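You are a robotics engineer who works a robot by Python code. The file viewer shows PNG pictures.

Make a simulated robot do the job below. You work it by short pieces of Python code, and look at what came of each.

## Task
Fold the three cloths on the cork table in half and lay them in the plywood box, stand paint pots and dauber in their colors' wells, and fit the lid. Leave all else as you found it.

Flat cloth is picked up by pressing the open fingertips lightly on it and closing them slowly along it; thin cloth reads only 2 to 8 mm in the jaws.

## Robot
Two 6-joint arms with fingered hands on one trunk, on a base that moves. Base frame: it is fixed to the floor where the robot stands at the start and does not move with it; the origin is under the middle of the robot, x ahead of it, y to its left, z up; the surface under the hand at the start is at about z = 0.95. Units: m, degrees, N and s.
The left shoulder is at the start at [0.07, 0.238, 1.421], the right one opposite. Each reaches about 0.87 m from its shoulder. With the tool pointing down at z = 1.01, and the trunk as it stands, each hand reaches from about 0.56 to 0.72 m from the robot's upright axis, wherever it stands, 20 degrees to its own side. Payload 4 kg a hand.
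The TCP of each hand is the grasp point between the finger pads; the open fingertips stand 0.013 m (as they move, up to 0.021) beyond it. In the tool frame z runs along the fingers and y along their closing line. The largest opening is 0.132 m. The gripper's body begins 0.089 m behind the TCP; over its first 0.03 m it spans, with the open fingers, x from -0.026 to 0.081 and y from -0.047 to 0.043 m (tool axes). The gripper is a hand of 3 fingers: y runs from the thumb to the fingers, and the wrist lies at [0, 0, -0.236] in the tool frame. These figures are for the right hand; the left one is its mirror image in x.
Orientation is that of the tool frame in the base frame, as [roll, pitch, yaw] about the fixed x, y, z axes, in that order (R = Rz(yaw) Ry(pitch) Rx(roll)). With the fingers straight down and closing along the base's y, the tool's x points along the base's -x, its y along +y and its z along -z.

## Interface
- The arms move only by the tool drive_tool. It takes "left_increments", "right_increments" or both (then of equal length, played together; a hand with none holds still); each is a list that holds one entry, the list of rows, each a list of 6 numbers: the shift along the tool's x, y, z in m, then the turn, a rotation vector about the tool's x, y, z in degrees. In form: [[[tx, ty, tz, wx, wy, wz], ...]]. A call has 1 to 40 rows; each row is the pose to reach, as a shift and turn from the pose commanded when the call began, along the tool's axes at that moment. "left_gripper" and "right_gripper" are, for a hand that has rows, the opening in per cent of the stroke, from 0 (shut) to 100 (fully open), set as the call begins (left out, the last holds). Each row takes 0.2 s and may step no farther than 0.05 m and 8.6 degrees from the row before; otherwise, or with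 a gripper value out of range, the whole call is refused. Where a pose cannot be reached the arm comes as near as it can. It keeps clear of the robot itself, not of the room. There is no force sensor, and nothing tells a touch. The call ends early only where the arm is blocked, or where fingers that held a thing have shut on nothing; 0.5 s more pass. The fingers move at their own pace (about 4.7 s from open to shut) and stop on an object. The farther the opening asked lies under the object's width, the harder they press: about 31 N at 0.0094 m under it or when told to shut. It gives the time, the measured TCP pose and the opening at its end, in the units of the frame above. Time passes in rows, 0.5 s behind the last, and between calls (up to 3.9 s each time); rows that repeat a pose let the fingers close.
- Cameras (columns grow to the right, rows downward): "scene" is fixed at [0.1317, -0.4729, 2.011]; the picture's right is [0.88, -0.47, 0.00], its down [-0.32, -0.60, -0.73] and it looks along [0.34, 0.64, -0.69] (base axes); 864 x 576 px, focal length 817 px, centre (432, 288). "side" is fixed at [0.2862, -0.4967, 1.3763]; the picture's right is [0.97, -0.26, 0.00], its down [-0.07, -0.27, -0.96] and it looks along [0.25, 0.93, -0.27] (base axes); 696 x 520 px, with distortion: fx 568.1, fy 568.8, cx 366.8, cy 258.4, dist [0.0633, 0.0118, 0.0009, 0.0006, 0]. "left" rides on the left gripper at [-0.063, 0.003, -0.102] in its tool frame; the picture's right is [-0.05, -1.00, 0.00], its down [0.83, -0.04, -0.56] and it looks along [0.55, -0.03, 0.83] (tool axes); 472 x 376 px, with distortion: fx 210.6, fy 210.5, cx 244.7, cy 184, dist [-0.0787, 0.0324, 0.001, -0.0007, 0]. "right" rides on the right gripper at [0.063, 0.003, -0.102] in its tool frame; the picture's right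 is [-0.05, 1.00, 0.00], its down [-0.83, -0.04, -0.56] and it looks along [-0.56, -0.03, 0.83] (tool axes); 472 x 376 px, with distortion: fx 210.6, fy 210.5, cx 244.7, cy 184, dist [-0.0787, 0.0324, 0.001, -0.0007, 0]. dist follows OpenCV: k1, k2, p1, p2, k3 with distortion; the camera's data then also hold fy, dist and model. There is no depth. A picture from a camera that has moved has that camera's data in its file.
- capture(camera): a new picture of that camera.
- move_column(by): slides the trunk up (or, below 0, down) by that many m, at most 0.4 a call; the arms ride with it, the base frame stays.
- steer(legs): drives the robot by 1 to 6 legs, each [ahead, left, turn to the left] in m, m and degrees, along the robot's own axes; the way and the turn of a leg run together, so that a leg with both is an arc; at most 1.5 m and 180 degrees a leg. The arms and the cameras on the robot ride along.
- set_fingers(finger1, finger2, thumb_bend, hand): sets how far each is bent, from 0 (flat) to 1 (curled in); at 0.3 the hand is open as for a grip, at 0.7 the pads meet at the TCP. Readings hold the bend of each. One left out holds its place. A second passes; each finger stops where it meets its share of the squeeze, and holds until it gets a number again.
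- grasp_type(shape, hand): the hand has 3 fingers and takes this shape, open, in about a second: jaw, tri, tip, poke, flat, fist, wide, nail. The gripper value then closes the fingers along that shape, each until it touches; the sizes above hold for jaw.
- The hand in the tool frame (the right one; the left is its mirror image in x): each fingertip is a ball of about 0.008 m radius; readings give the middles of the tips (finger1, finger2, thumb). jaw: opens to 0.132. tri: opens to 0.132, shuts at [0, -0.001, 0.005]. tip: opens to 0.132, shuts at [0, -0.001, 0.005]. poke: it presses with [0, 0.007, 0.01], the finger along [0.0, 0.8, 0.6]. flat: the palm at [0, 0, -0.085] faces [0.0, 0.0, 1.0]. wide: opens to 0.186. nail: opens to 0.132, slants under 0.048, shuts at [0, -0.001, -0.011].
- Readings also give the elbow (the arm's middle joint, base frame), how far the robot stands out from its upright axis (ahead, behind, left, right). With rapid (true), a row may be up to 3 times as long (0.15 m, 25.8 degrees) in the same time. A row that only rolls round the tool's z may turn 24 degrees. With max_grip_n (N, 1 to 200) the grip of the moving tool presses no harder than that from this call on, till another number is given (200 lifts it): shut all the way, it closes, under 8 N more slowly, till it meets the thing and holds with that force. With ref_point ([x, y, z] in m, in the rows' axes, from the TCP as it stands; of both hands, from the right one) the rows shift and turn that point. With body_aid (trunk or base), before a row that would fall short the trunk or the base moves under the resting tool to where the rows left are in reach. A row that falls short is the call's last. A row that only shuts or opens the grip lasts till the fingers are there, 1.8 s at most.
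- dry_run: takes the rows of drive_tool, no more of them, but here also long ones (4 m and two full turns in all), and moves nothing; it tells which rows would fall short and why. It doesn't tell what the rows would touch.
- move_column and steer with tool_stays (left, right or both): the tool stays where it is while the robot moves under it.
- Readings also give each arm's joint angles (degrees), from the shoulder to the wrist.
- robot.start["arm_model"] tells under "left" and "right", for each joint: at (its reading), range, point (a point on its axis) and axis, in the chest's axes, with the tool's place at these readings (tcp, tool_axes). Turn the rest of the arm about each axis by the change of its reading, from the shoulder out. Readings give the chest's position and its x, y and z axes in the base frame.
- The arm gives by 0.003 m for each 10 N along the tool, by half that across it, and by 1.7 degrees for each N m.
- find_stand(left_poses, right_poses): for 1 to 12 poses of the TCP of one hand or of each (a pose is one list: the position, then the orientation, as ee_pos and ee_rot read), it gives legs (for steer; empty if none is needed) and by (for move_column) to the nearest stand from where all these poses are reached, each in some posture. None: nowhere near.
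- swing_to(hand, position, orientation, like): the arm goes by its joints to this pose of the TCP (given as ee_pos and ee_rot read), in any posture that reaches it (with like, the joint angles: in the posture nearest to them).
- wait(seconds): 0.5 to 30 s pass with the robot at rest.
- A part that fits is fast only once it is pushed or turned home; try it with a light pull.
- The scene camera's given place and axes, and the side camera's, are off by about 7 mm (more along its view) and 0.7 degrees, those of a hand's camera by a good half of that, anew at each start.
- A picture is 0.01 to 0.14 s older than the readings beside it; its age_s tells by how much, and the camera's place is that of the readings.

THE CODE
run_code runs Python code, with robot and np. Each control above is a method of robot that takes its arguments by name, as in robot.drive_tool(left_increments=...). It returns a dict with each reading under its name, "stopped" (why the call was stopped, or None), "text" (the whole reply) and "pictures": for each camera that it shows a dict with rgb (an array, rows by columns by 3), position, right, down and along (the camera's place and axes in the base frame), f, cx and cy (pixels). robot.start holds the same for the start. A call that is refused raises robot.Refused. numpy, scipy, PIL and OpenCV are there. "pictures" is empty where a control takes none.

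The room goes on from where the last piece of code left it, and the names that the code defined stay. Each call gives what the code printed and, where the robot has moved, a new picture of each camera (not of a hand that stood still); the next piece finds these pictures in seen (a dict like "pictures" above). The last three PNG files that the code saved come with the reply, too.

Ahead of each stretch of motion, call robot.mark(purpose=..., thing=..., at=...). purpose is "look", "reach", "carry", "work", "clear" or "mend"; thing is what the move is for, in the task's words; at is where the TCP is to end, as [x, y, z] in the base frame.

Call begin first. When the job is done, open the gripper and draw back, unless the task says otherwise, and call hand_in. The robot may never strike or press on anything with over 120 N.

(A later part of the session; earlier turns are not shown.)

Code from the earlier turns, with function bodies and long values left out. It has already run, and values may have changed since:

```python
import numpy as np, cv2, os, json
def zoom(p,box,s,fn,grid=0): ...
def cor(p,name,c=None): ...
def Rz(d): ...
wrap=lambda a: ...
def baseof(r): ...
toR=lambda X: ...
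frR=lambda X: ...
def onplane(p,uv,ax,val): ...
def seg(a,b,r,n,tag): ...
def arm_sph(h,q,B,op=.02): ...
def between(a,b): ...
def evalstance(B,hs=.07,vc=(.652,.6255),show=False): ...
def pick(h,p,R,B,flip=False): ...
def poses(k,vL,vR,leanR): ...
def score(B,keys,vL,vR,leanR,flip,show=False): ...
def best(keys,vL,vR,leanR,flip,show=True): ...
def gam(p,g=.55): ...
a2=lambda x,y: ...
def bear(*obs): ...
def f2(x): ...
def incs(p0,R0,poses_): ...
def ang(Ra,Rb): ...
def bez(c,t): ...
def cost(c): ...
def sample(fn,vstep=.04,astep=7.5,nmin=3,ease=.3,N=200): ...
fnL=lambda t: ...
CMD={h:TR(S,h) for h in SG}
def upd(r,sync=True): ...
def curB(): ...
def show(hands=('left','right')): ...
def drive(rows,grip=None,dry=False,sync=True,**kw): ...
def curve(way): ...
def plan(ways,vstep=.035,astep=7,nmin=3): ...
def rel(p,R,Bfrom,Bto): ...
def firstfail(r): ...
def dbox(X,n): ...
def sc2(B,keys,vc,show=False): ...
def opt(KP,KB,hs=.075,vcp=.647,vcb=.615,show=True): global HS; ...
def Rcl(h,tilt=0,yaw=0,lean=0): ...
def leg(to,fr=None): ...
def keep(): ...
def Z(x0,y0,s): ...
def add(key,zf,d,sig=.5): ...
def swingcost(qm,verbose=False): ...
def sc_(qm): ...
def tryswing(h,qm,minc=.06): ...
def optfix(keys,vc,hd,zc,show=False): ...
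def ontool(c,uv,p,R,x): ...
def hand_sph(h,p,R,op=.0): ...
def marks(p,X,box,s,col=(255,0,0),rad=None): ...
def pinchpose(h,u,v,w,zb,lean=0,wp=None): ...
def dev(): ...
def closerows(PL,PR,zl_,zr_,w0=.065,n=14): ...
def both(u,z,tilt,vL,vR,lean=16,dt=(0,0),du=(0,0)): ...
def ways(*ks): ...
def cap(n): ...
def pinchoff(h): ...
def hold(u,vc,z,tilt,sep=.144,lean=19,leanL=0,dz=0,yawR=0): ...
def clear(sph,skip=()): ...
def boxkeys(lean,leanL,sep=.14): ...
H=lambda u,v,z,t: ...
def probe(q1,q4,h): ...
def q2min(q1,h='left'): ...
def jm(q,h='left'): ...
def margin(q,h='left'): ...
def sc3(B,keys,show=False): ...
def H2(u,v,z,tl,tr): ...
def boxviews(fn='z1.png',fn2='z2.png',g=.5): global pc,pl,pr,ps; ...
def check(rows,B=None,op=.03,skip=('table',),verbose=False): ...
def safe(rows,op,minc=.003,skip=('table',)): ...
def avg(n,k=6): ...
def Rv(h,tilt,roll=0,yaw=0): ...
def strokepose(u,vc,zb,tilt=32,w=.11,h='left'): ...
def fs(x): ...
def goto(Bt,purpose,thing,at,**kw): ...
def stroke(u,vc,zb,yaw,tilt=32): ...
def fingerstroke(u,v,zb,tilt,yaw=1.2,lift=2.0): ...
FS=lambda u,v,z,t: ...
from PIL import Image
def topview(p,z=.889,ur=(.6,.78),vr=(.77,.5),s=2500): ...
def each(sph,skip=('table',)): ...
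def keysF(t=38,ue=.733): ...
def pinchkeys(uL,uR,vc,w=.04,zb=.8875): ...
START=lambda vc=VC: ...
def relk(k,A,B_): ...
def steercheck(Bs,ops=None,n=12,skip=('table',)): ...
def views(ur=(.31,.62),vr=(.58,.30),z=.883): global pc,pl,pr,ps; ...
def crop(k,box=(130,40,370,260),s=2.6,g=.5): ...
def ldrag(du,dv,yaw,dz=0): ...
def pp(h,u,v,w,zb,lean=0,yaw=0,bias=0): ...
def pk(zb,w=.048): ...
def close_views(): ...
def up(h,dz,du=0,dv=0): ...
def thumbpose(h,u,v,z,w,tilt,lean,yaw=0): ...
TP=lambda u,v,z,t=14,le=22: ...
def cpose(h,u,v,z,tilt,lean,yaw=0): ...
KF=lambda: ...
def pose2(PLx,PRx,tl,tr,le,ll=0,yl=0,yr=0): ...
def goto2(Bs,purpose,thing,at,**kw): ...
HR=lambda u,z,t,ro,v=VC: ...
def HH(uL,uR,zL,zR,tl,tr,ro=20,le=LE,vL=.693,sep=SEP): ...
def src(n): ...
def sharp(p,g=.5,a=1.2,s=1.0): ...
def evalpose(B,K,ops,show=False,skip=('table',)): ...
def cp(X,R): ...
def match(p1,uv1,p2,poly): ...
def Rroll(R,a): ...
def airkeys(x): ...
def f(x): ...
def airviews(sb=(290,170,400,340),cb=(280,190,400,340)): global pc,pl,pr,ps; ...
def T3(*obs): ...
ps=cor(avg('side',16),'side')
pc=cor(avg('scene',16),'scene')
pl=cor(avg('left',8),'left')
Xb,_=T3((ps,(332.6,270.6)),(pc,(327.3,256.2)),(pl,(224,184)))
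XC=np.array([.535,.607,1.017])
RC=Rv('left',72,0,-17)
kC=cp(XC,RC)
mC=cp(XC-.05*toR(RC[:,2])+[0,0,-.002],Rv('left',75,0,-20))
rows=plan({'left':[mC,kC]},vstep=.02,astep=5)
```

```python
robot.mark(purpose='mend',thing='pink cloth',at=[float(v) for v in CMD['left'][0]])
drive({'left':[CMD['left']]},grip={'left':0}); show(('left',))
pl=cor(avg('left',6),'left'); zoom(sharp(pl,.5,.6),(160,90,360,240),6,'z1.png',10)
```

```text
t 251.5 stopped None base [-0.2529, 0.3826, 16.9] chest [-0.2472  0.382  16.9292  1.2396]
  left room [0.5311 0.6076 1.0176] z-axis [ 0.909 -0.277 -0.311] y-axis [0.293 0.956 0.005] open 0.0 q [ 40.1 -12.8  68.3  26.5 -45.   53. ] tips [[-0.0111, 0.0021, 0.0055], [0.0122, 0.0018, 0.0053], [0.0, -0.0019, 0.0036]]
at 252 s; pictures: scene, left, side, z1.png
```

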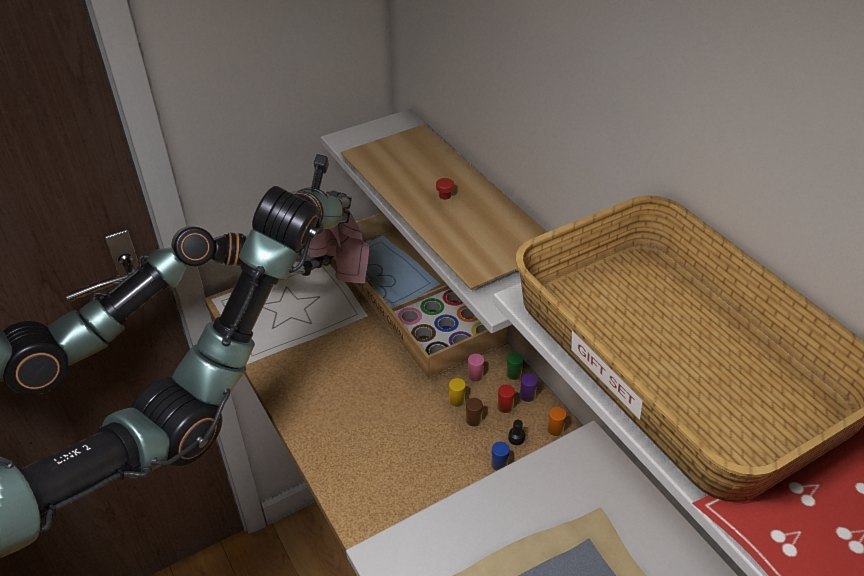

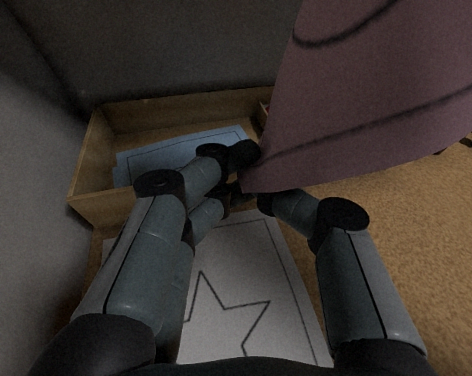

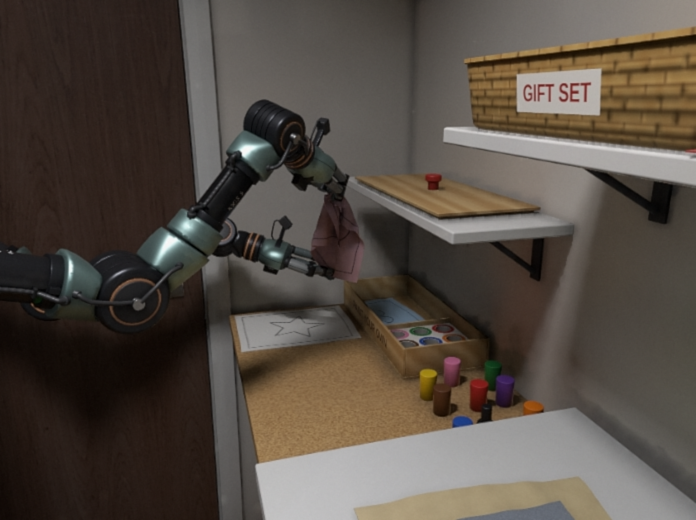

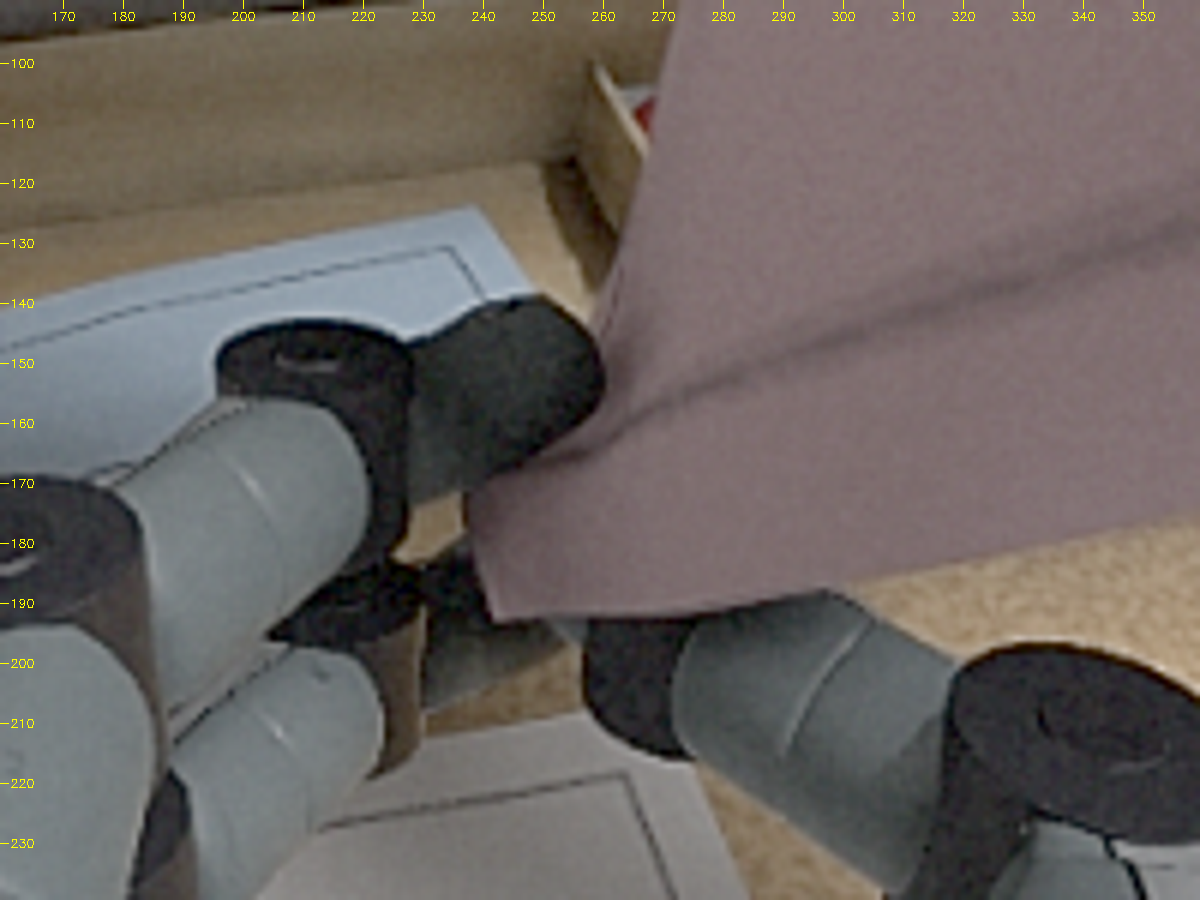

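```python
L1=cp([.515,.635,1.13],Rv('left',72,0,-22)@Rz(45)); L2=cp([.495,.60,1.245],Rcl('left',72,-36,0))
print(toR((Rv('left',72,0,-22)@Rz(45))[:,1]).round(2),toR(Rcl('left',72,-22,0)[:,1]).round(2),toR(Rv('left',72,0,-22)[:,1]).round(2))
R1=cp([.52,.485,1.15],Rv('right',58,12,34)); R2=cp([.51,.51,1.095],Rv('right',58,14,36))
rows=plan({'left':[L1,L2],'right':[R1,R2]},vstep=.025,astep=7)
check(rows,op=.0,verbose=True)
print([round(float(np.linalg.norm(a[0]-b[0])),3) for a,b in zip(rows['left'],rows['right'])])
```

```text
[0.47 0.57 0.67] [ 0.29 -0.12  0.95] [0.37 0.93 0.  ]
    0 left [0.53  0.609 1.021] [ 40. -13.  69.  27. -46.  52.] (0.0437, 'handle', 'fore')
    0 right [0.522 0.524 1.201] [ 61.  -8.  76.  22. -84.  76.] (0.0453, 'shelf', 'finger')
    1 left [0.529 0.614 1.031] [ 40. -12.  70.  26. -47.  49.] (0.0396, 'handle', 'fore')
    1 right [0.521 0.518 1.197] [ 60.  -8.  77.  22. -84.  76.] (0.0457, 'shelf', 'finger')
    2 left [0.526 0.62  1.046] [ 41. -11.  72.  27. -50.  44.] (0.0339, 'handle', 'fore')
    2 right [0.521 0.509 1.191] [ 59.  -7.  79.  22. -85.  76.] (0.0464, 'shelf', 'finger')
    3 left [0.523 0.626 1.062] [ 42. -10.  73.  27. -53.  38.] (0.028, 'frame', 'wrist')
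    3 right [0.52  0.5   1.184] [ 57.  -6.  81.  23. -85.  76.] (0.0472, 'shelf', 'tip')
    4 left [0.52  0.631 1.079] [ 43. -10.  75.  28. -55.  33.] (0.0208, 'frame', 'wrist')
    4 right [0.52  0.493 1.177] [ 56.  -5.  82.  23. -85.  76.] (0.0479, 'shelf', 'tip')
    5 left [0.517 0.634 1.096] [ 44.  -9.  76.  29. -58.  27.] (0.0144, 'frame', 'wrist')
    5 right [0.519 0.487 1.169] [ 54.  -4.  83.  24. -84.  76.] (0.0489, 'shelf', 'finger')
    6 left [0.514 0.636 1.112] [ 46.  -8.  77.  30. -60.  21.] (0.0087, 'frame', 'wrist')
    6 right [0.518 0.484 1.162] [ 53.  -4.  84.  24. -84.  76.] (0.0497, 'shelf', 'finger')
    7 left [0.511 0.637 1.129] [ 47.  -7.  78.  31. -62.  15.] (0.0036, 'frame', 'wrist')
    7 right [0.518 0.482 1.154] [ 52.  -4.  85.  24. -84.  75.] (0.0513, 'shelf', 'finger')
    8 left [0.509 0.636 1.145] [ 49.  -7.  78.  33. -64.   8.] (-0.0008, 'frame', 'wrist')
    8 right [0.517 0.482 1.147] [ 51.  -4.  85.  25. -83.  75.] (0.0536, 'shelf', 'finger')
    9 left [0.506 0.634 1.161] [ 50.  -6.  78.  34. -66.   2.] (-0.0044, 'frame', 'wrist')
    9 right [0.516 0.483 1.14 ] [ 50.  -4.  85.  25. -82.  75.] (0.0553, 'shelf', 'finger')
    10 left [0.503 0.631 1.177] [ 52.  -6.  78.  36. -68.  -4.] (-0.0073, 'frame', 'wrist')
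    10 right [0.515 0.485 1.132] [ 49.  -4.  85.  25. -82.  74.] (0.0579, 'shelf', 'finger')
    11 left [0.501 0.627 1.192] [ 54.  -6.  78.  37. -70. -10.] (-0.0095, 'frame', 'wrist')
    11 right [0.513 0.487 1.125] [ 49.  -4.  85.  25. -81.  73.] (0.0612, 'shelf', 'finger')
    12 left [0.498 0.622 1.207] [ 56.  -5.  77.  39. -72. -16.] (-0.0109, 'frame', 'wrist')
    12 right [0.512 0.491 1.117] [ 48.  -5.  85.  26. -80.  73.] (0.0651, 'shelf', 'finger')
    13 left [0.496 0.615 1.222] [ 58.  -5.  76.  41. -74. -23.] (-0.0113, 'frame', 'wrist')
    13 right [0.51  0.496 1.11 ] [ 47.  -5.  84.  26. -80.  72.] (0.0696, 'shelf', 'finger')
    14 left [0.493 0.609 1.235] [ 60.  -5.  74.  42. -75. -28.] (-0.0108, 'frame', 'wrist')
    14 right [0.509 0.501 1.103] [ 47.  -5.  84.  26. -79.  71.] (0.0738, 'shelf', 'finger')
    15 left [0.492 0.604 1.243] [ 62.  -5.  73.  43. -76. -31.] (-0.0101, 'frame', 'wrist')
    15 right [0.508 0.505 1.099] [ 46.  -6.  83.  26. -79.  71.] (0.0766, 'shelf', 'finger')
    16 left [0.491 0.603 1.246] [ 62.  -5.  73.  43. -77. -33.] (-0.0097, 'frame', 'wrist')
    16 right [0.508 0.507 1.097] [ 46.  -6.  83.  27. -78.  70.] (0.0778, 'shelf', 'finger')
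  rows 17 {'left': [(-0.0113, 'frame', 'wrist', 13), (4.0, 0, array([ 40., -13.,  69.,  27., -46.,  52.]))], 'right': [(0.0453, 'shelf', 'finger', 0), (14.1, 16, array([ 46.,  -6.,  83.,  27., -78.,  70.]))]} between (0.1123, 'cam', 'finger', 2)
[0.199, 0.192, 0.183, 0.175, 0.169, 0.164, 0.16, 0.157, 0.154, 0.153, 0.154, 0.156, 0.159, 0.165, 0.171, 0.176, 0.178]
at 252 s; pictures: none, as the robot has not moved
```

```python
L1=cp([.515,.595,1.13],Rv('left',72,0,-22)@Rz(45)); L2=cp([.495,.535,1.245],Rcl('left',72,-38,0))
R1=cp([.52,.45,1.15],Rv('right',58,12,32)); R2=cp([.51,.445,1.095],Rv('right',58,14,32))
rows=plan({'left':[L1,L2],'right':[R1,R2]},vstep=.025,astep=7)
print([round(float(np.linalg.norm(a[0]-b[0])),3) for a,b in zip(rows['left'],rows['right'])])
if safe(rows,.0,minc=.015):
    robot.mark(purpose='mend',thing='pink cloth',at=[float(v) for v in L2[0]])
    drive(rows); show(); airviews((280,140,420,330),(260,170,420,350))
```

```text
[0.199, 0.192, 0.183, 0.173, 0.165, 0.159, 0.154, 0.151, 0.148, 0.145, 0.143, 0.143, 0.146, 0.151, 0.159, 0.168, 0.175, 0.178]
  rows 18 {'left': [(0.0404, 'frame', 'wrist', 10), (3.7, 3, array([ 41., -13.,  74.,  24., -52.,  40.]))], 'right': [(0.0454, 'shelf', 'finger', 0), (14.7, 0, array([ 61.,  -8.,  76.,  22., -84.,  76.]))]} between (0.1048, 'cam', 'finger', 5)
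t 260.3 stopped None base [-0.2529, 0.3826, 16.9] chest [-0.2472  0.3818 16.9363  1.2396]
  left room [0.4915 0.5397 1.2463] z-axis [ 0.751 -0.585 -0.307] y-axis [ 0.244 -0.187  0.952] open 0.0 q [ 61.4 -12.9  73.9  37.3 -76.5 -32. ] tips [[-0.0111, 0.0021, 0.0055], [0.0122, 0.0018, 0.0053], [0.0002, -0.0005, 0.0019]]
  right room [0.5077 0.4427 1.0975] z-axis [ 0.573  0.64  -0.513] y-axis [ 0.689 -0.715 -0.122] open 0.0 q [ 42.9   1.8  90.7  30.6 -80.4  74.1] tips [[0.0118, 0.0014, 0.0052], [-0.0126, 0.0031, 0.0056], [-0.0002, -0.0059, 0.0035]]
at 262 s; pictures: scene, right, left, side, z1.png, z2.png, z3.png
```

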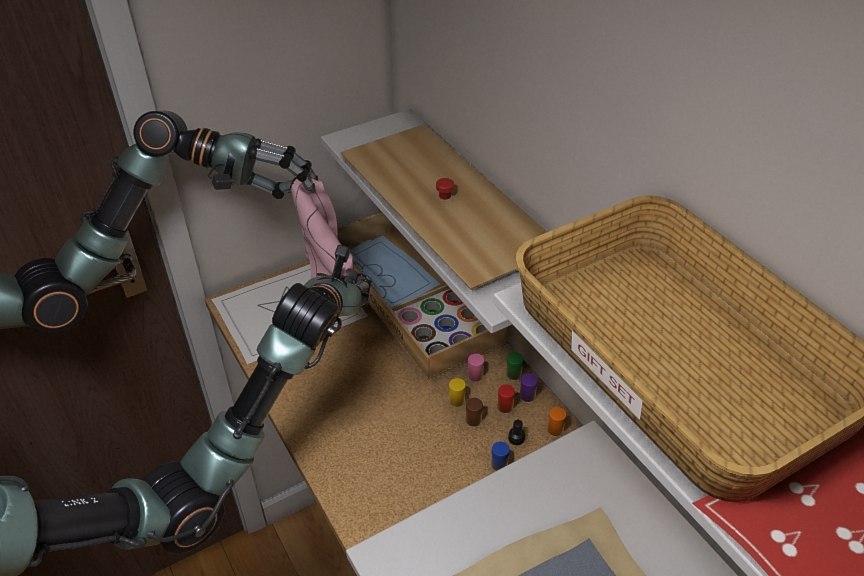

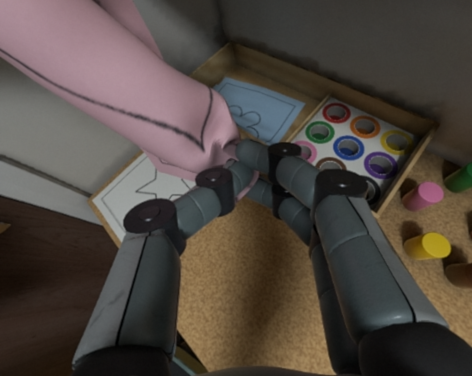

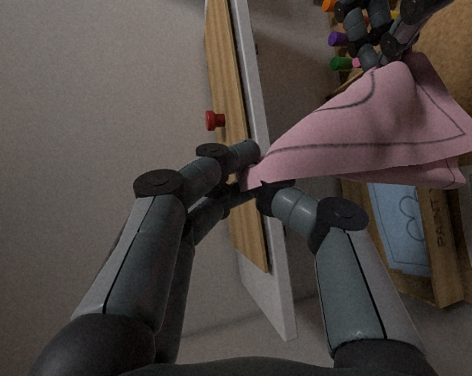

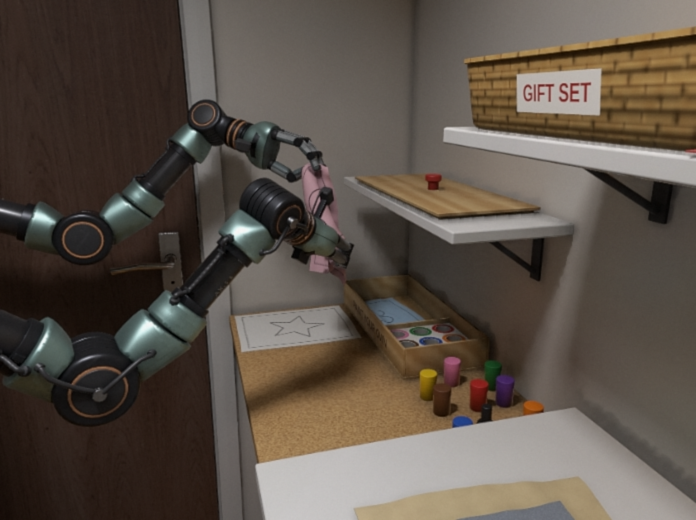

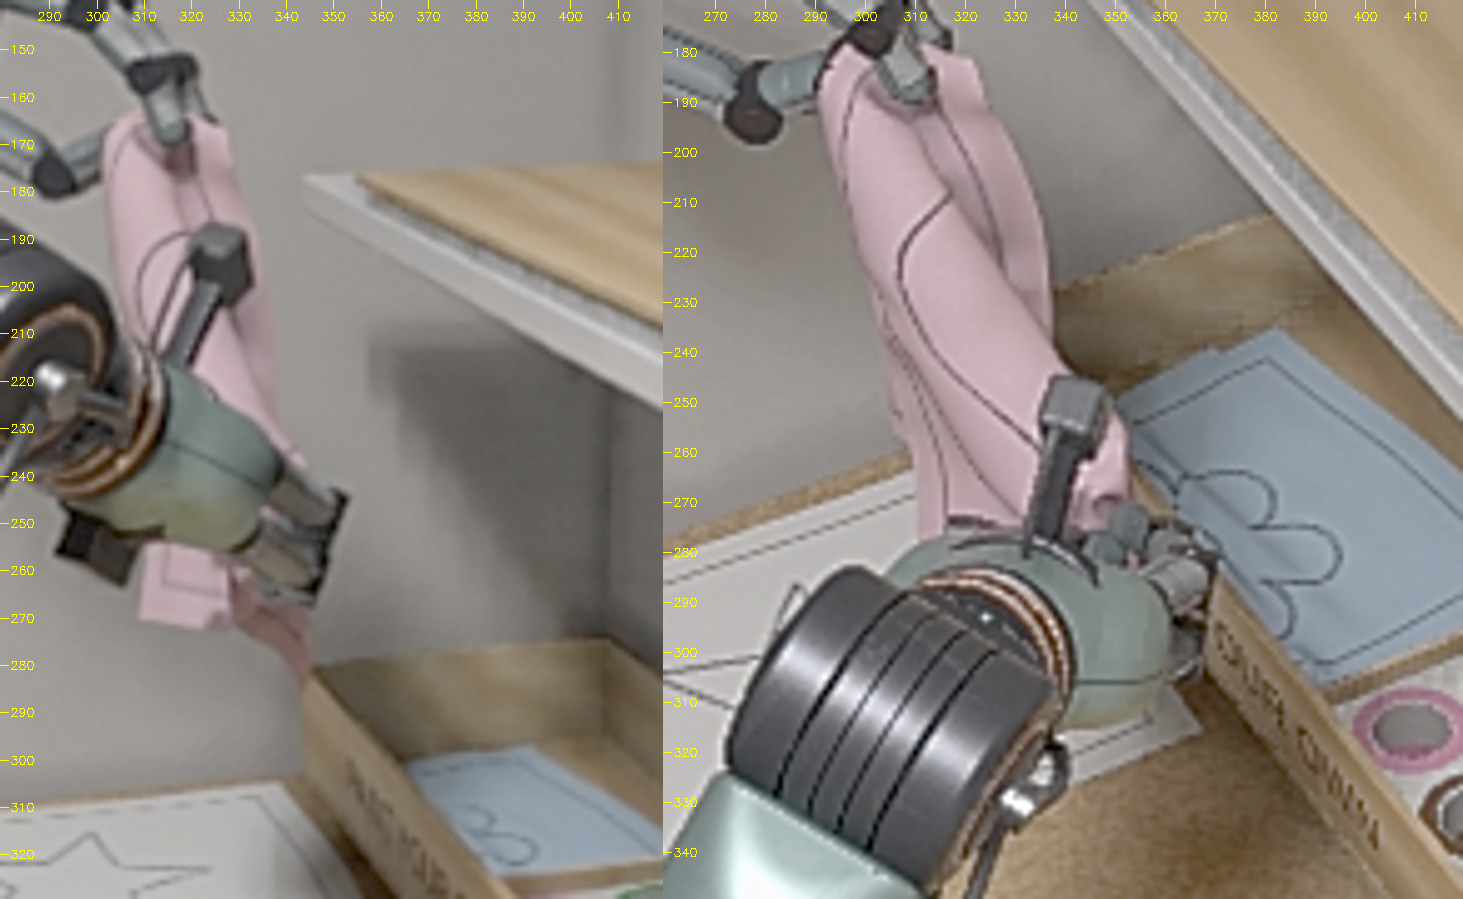

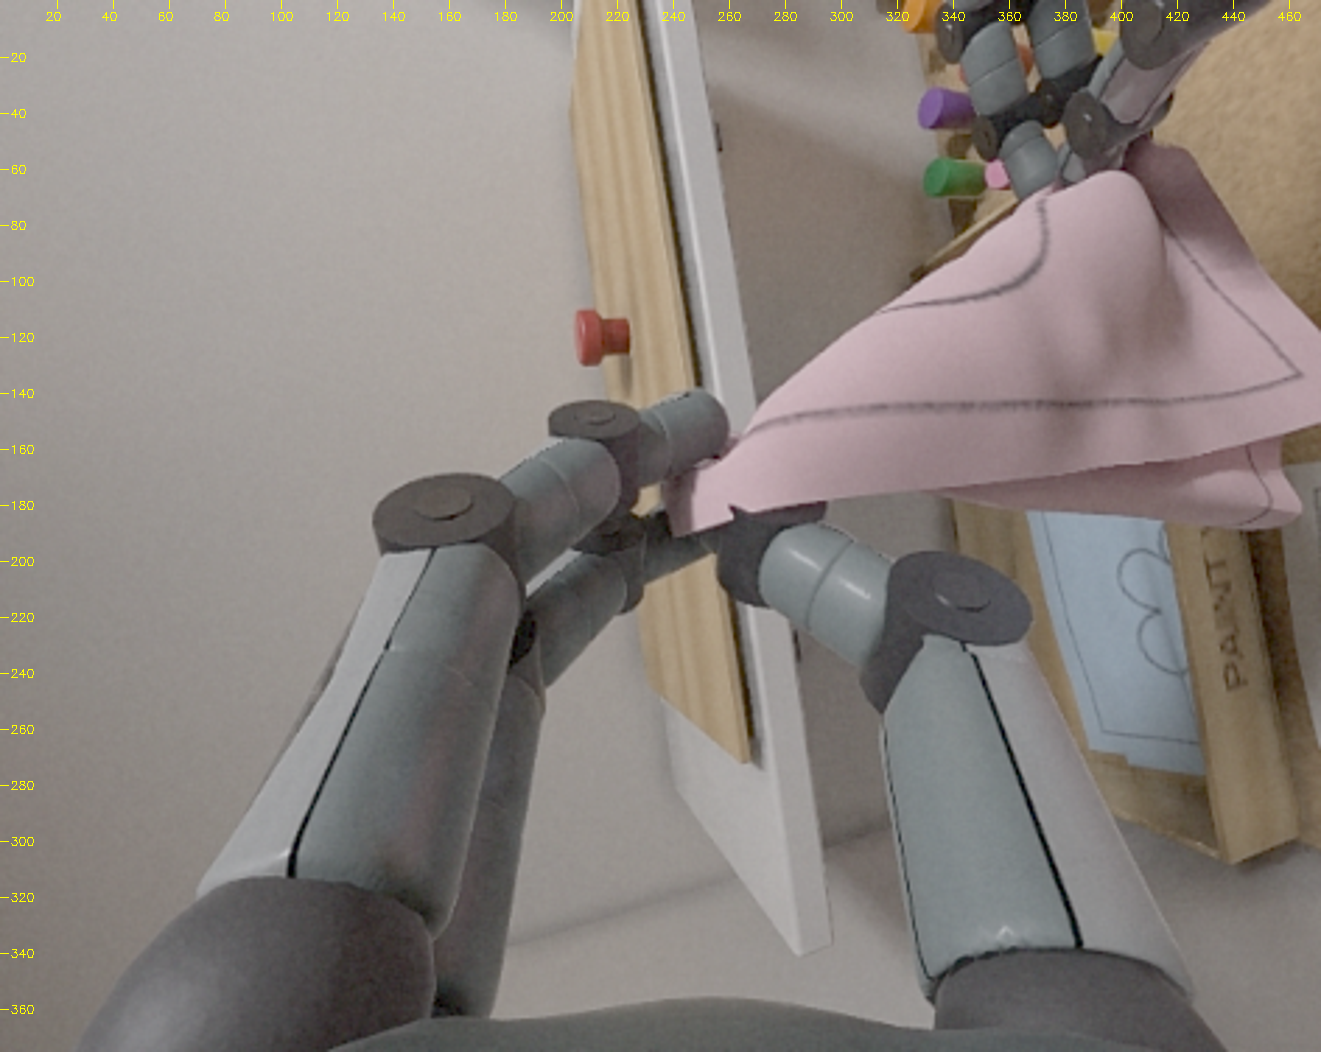

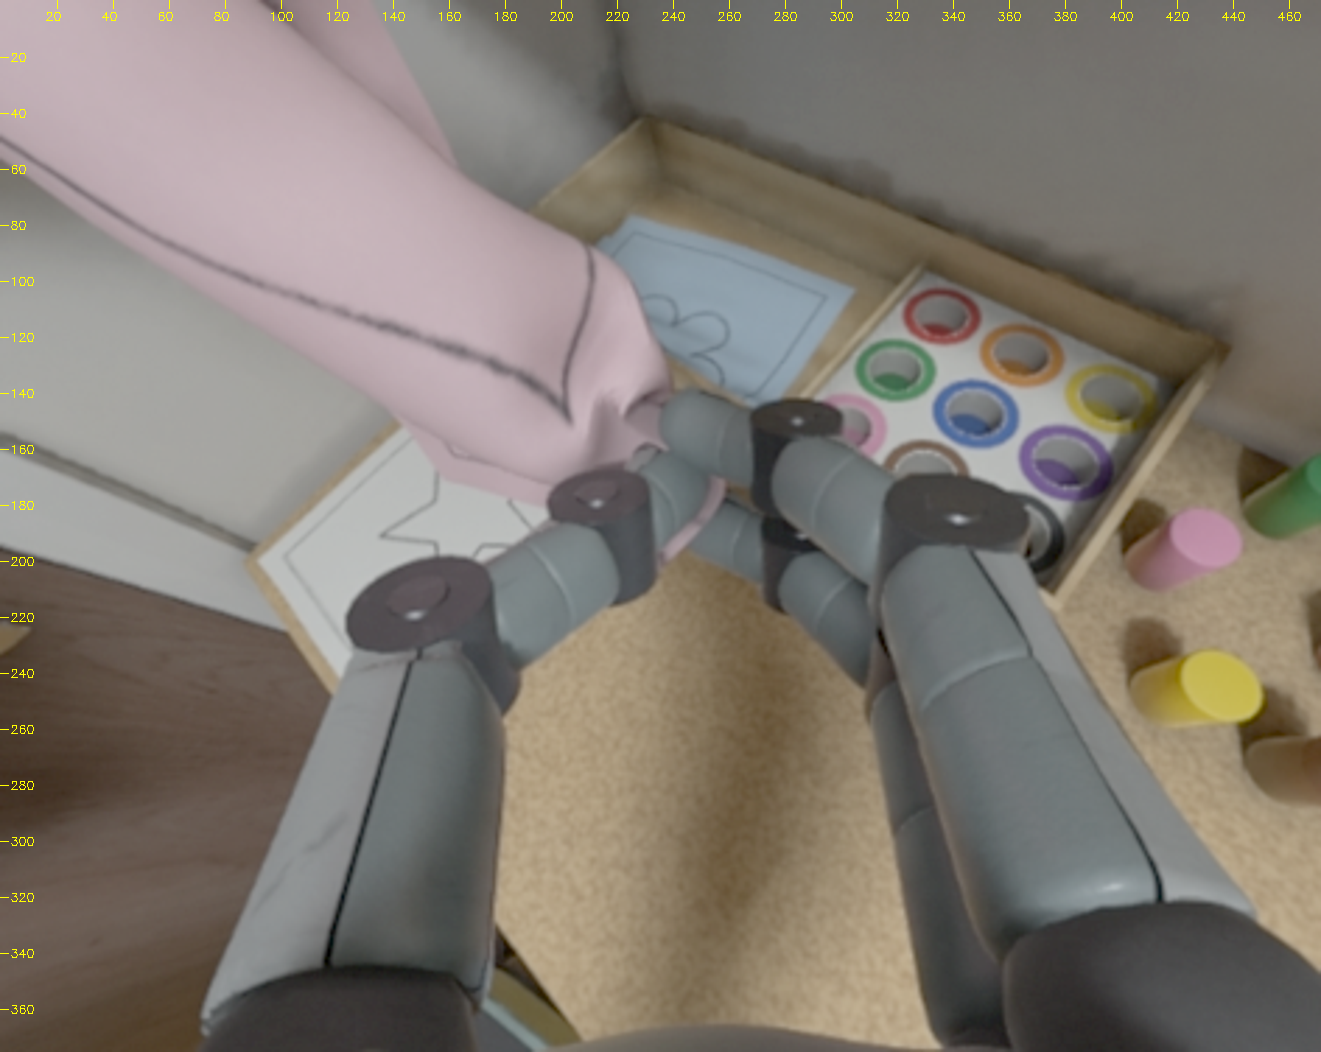

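```python
r0=CMD['right']; R3=cp([.495,.425,1.075],Rv('right',60,16,36))
rows={'right':[r0,r0,r0]+plan({'right':[R3]},vstep=.012,astep=5,nmin=4)['right']}
robot.mark(purpose='mend',thing='pink cloth',at=[float(v) for v in R3[0]])
drive(rows,grip={'right':.045}); show(); airviews((280,140,420,330),(260,170,420,350))
```

```text
t 264.3 stopped None base [-0.2529, 0.3826, 16.9] chest [-0.2473  0.3818 16.9363  1.2397]
  left room [0.4915 0.5398 1.2464] z-axis [ 0.751 -0.585 -0.307] y-axis [ 0.244 -0.187  0.952] open 0.0 q [ 61.5 -12.9  73.9  37.3 -76.5 -32. ] tips [[-0.0111, 0.0021, 0.0055], [0.0122, 0.0018, 0.0053], [0.0002, -0.0005, 0.0019]]
  right room [0.4924 0.422  1.0775] z-axis [ 0.511  0.715 -0.477] y-axis [ 0.759 -0.636 -0.139] open 0.0447 q [ 38.3   8.2  92.3  43.3 -78.1  69.5] tips [[0.0123, 0.0309, 0.0049], [-0.012, 0.0294, 0.0053], [0.0, -0.0322, 0.0043]]
at 266 s; pictures: scene, right, side, z1.png, z2.png, z3.png
```

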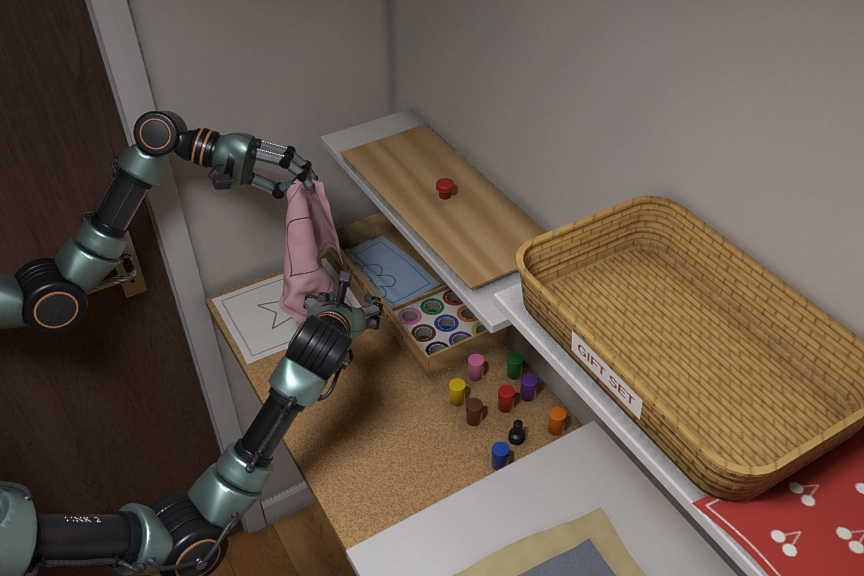

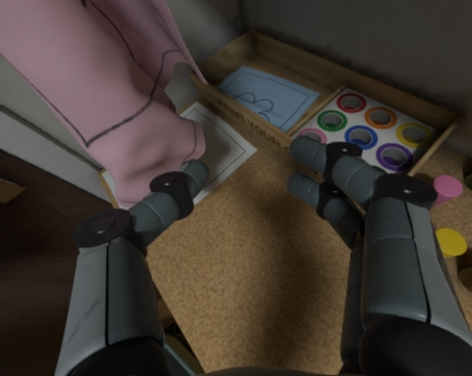

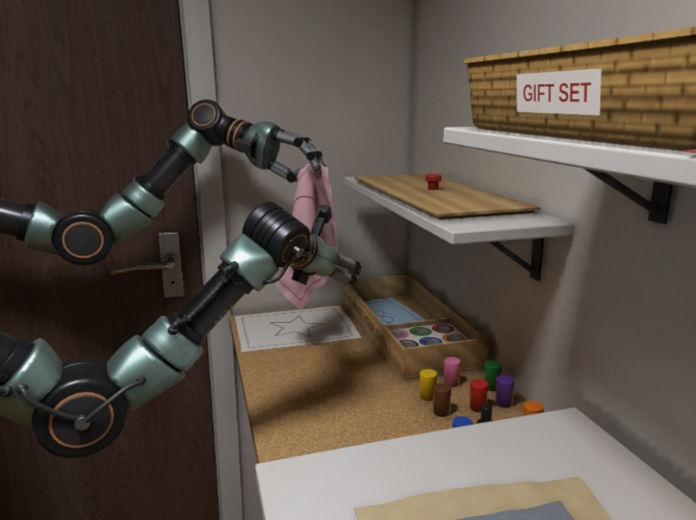

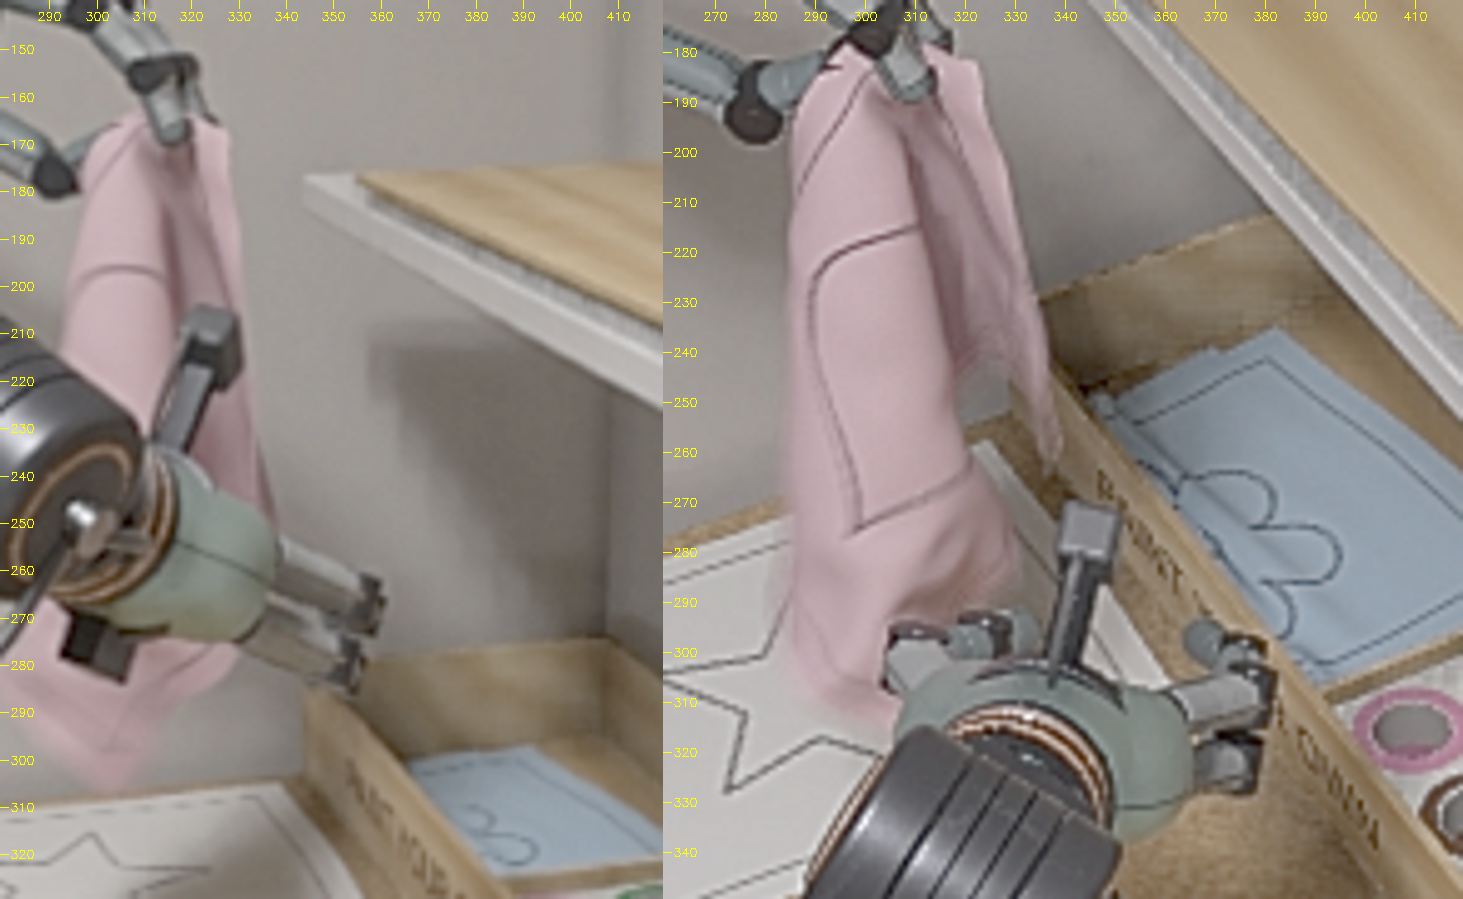

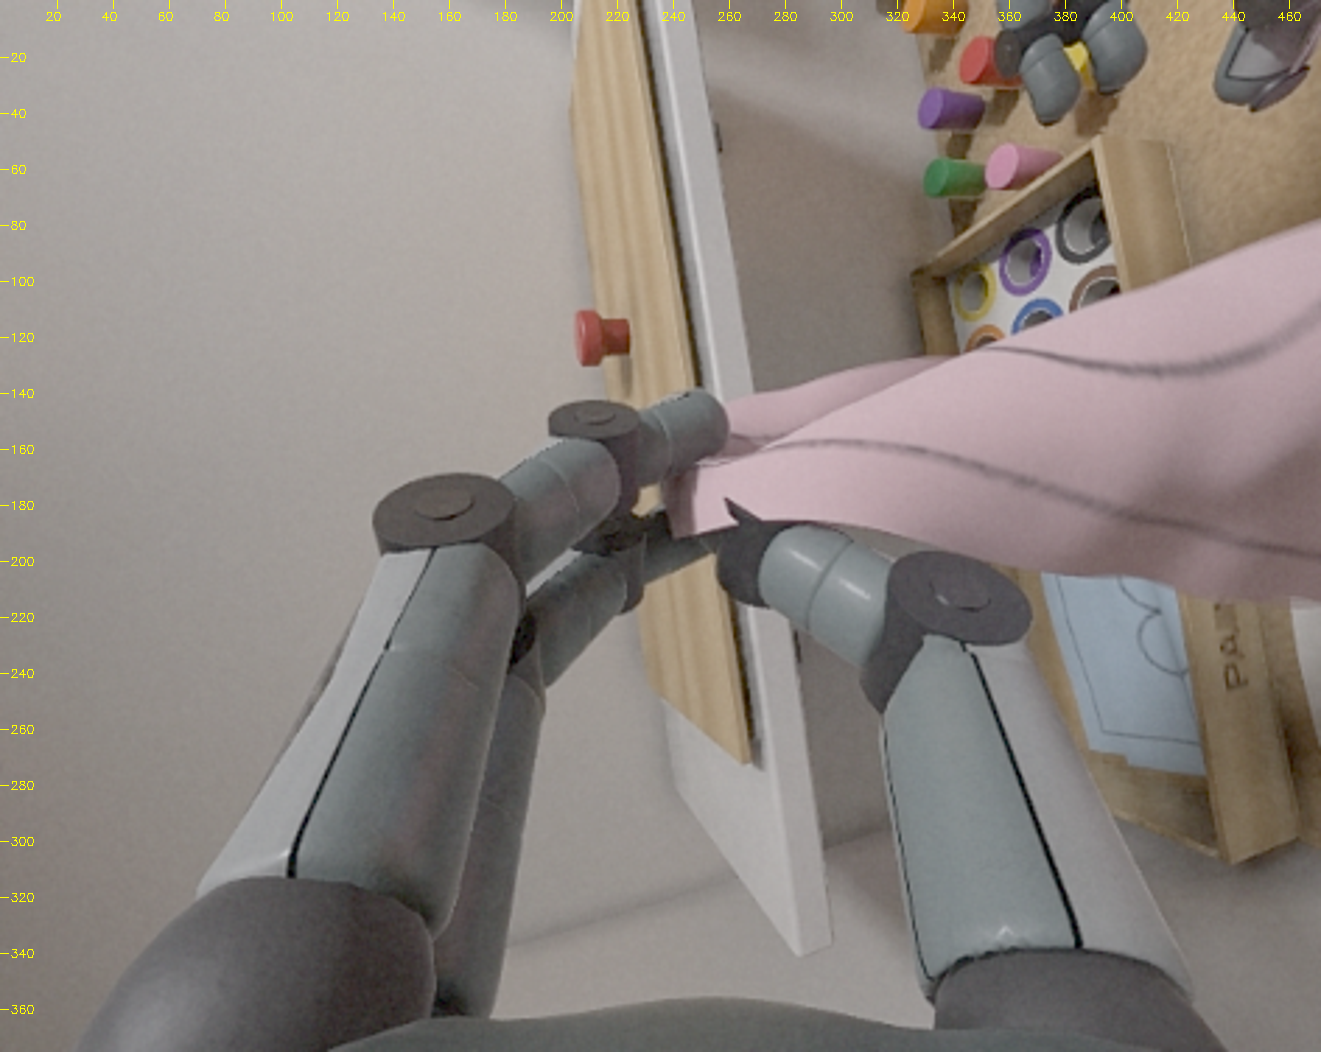

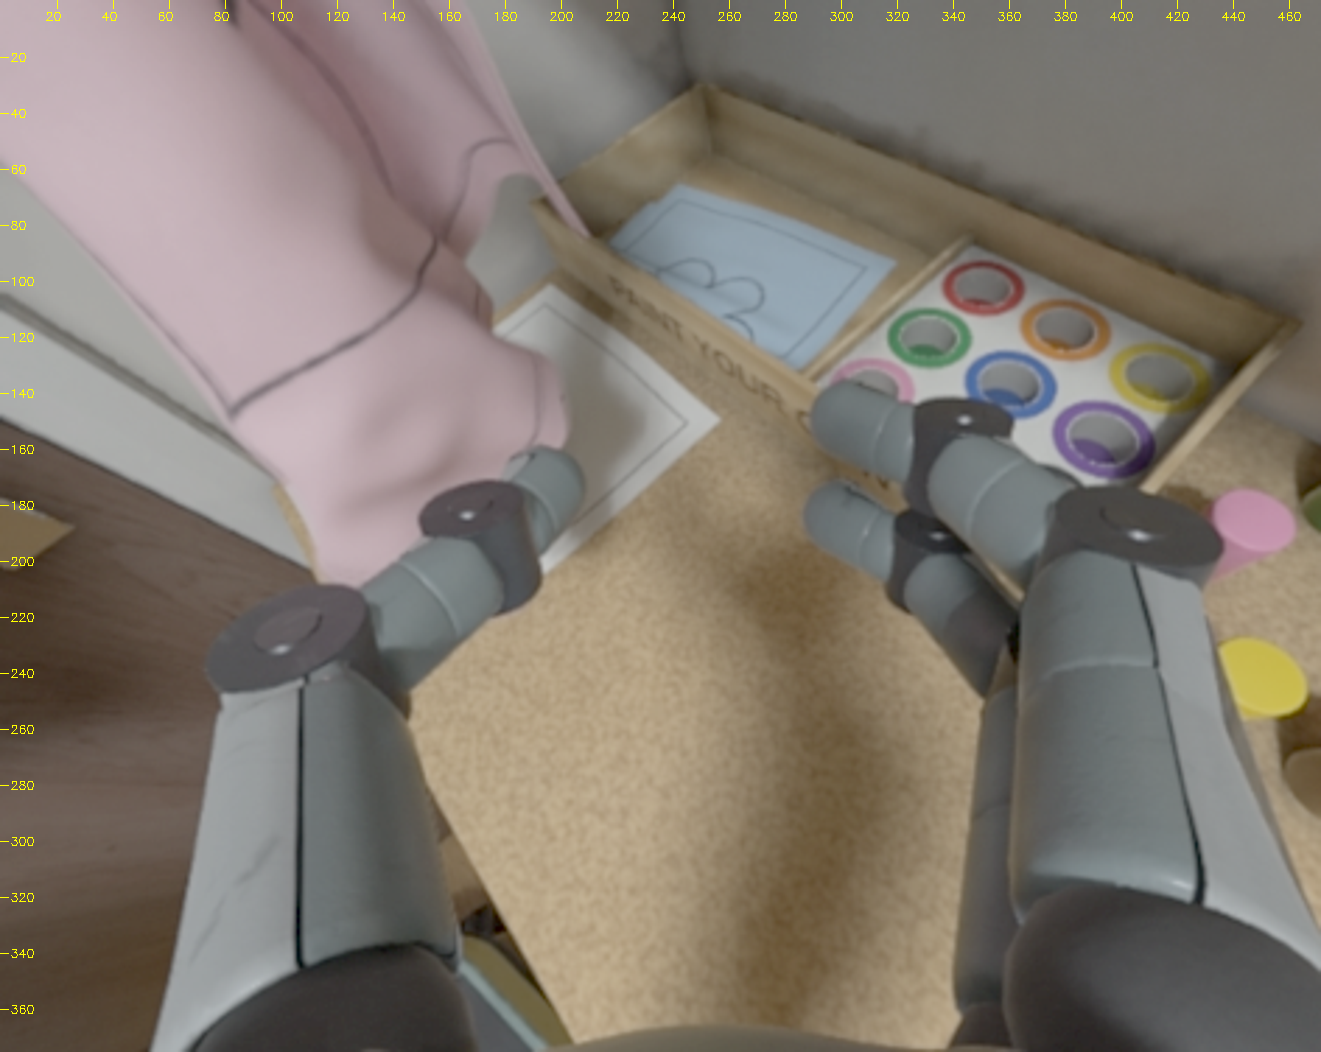

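```python
def pairR(n=1):
    o=[]
    for i in range(n):
        o.append((cor(robot.capture(camera='right')['pictures']['right'],'right'),cor(robot.capture(camera='scene')['pictures']['scene'],'scene')))
    return o
o=pairR(4)
Image.fromarray(np.vstack([np.hstack([cv2.resize(gam(a,.5)['rgb'][0:130,120:250],(455,455),interpolation=cv2.INTER_CUBIC) for a,b in o]),np.hstack([cv2.resize(gam(b,.5)['rgb'][215:280,295:360],(455,455),interpolation=cv2.INTER_CUBIC) for a,b in o])])).save('z1.png')
pr,pc=o[-1]; zoom(sharp(pr,.5,.6),(120,0,250,130),7,'z2.png',10); zoom(sharp(pc,.5,.6),(295,215,360,280),14,'z3.png',5)
```

```text
at 270 s; pictures: z1.png, z2.png, z3.png
```

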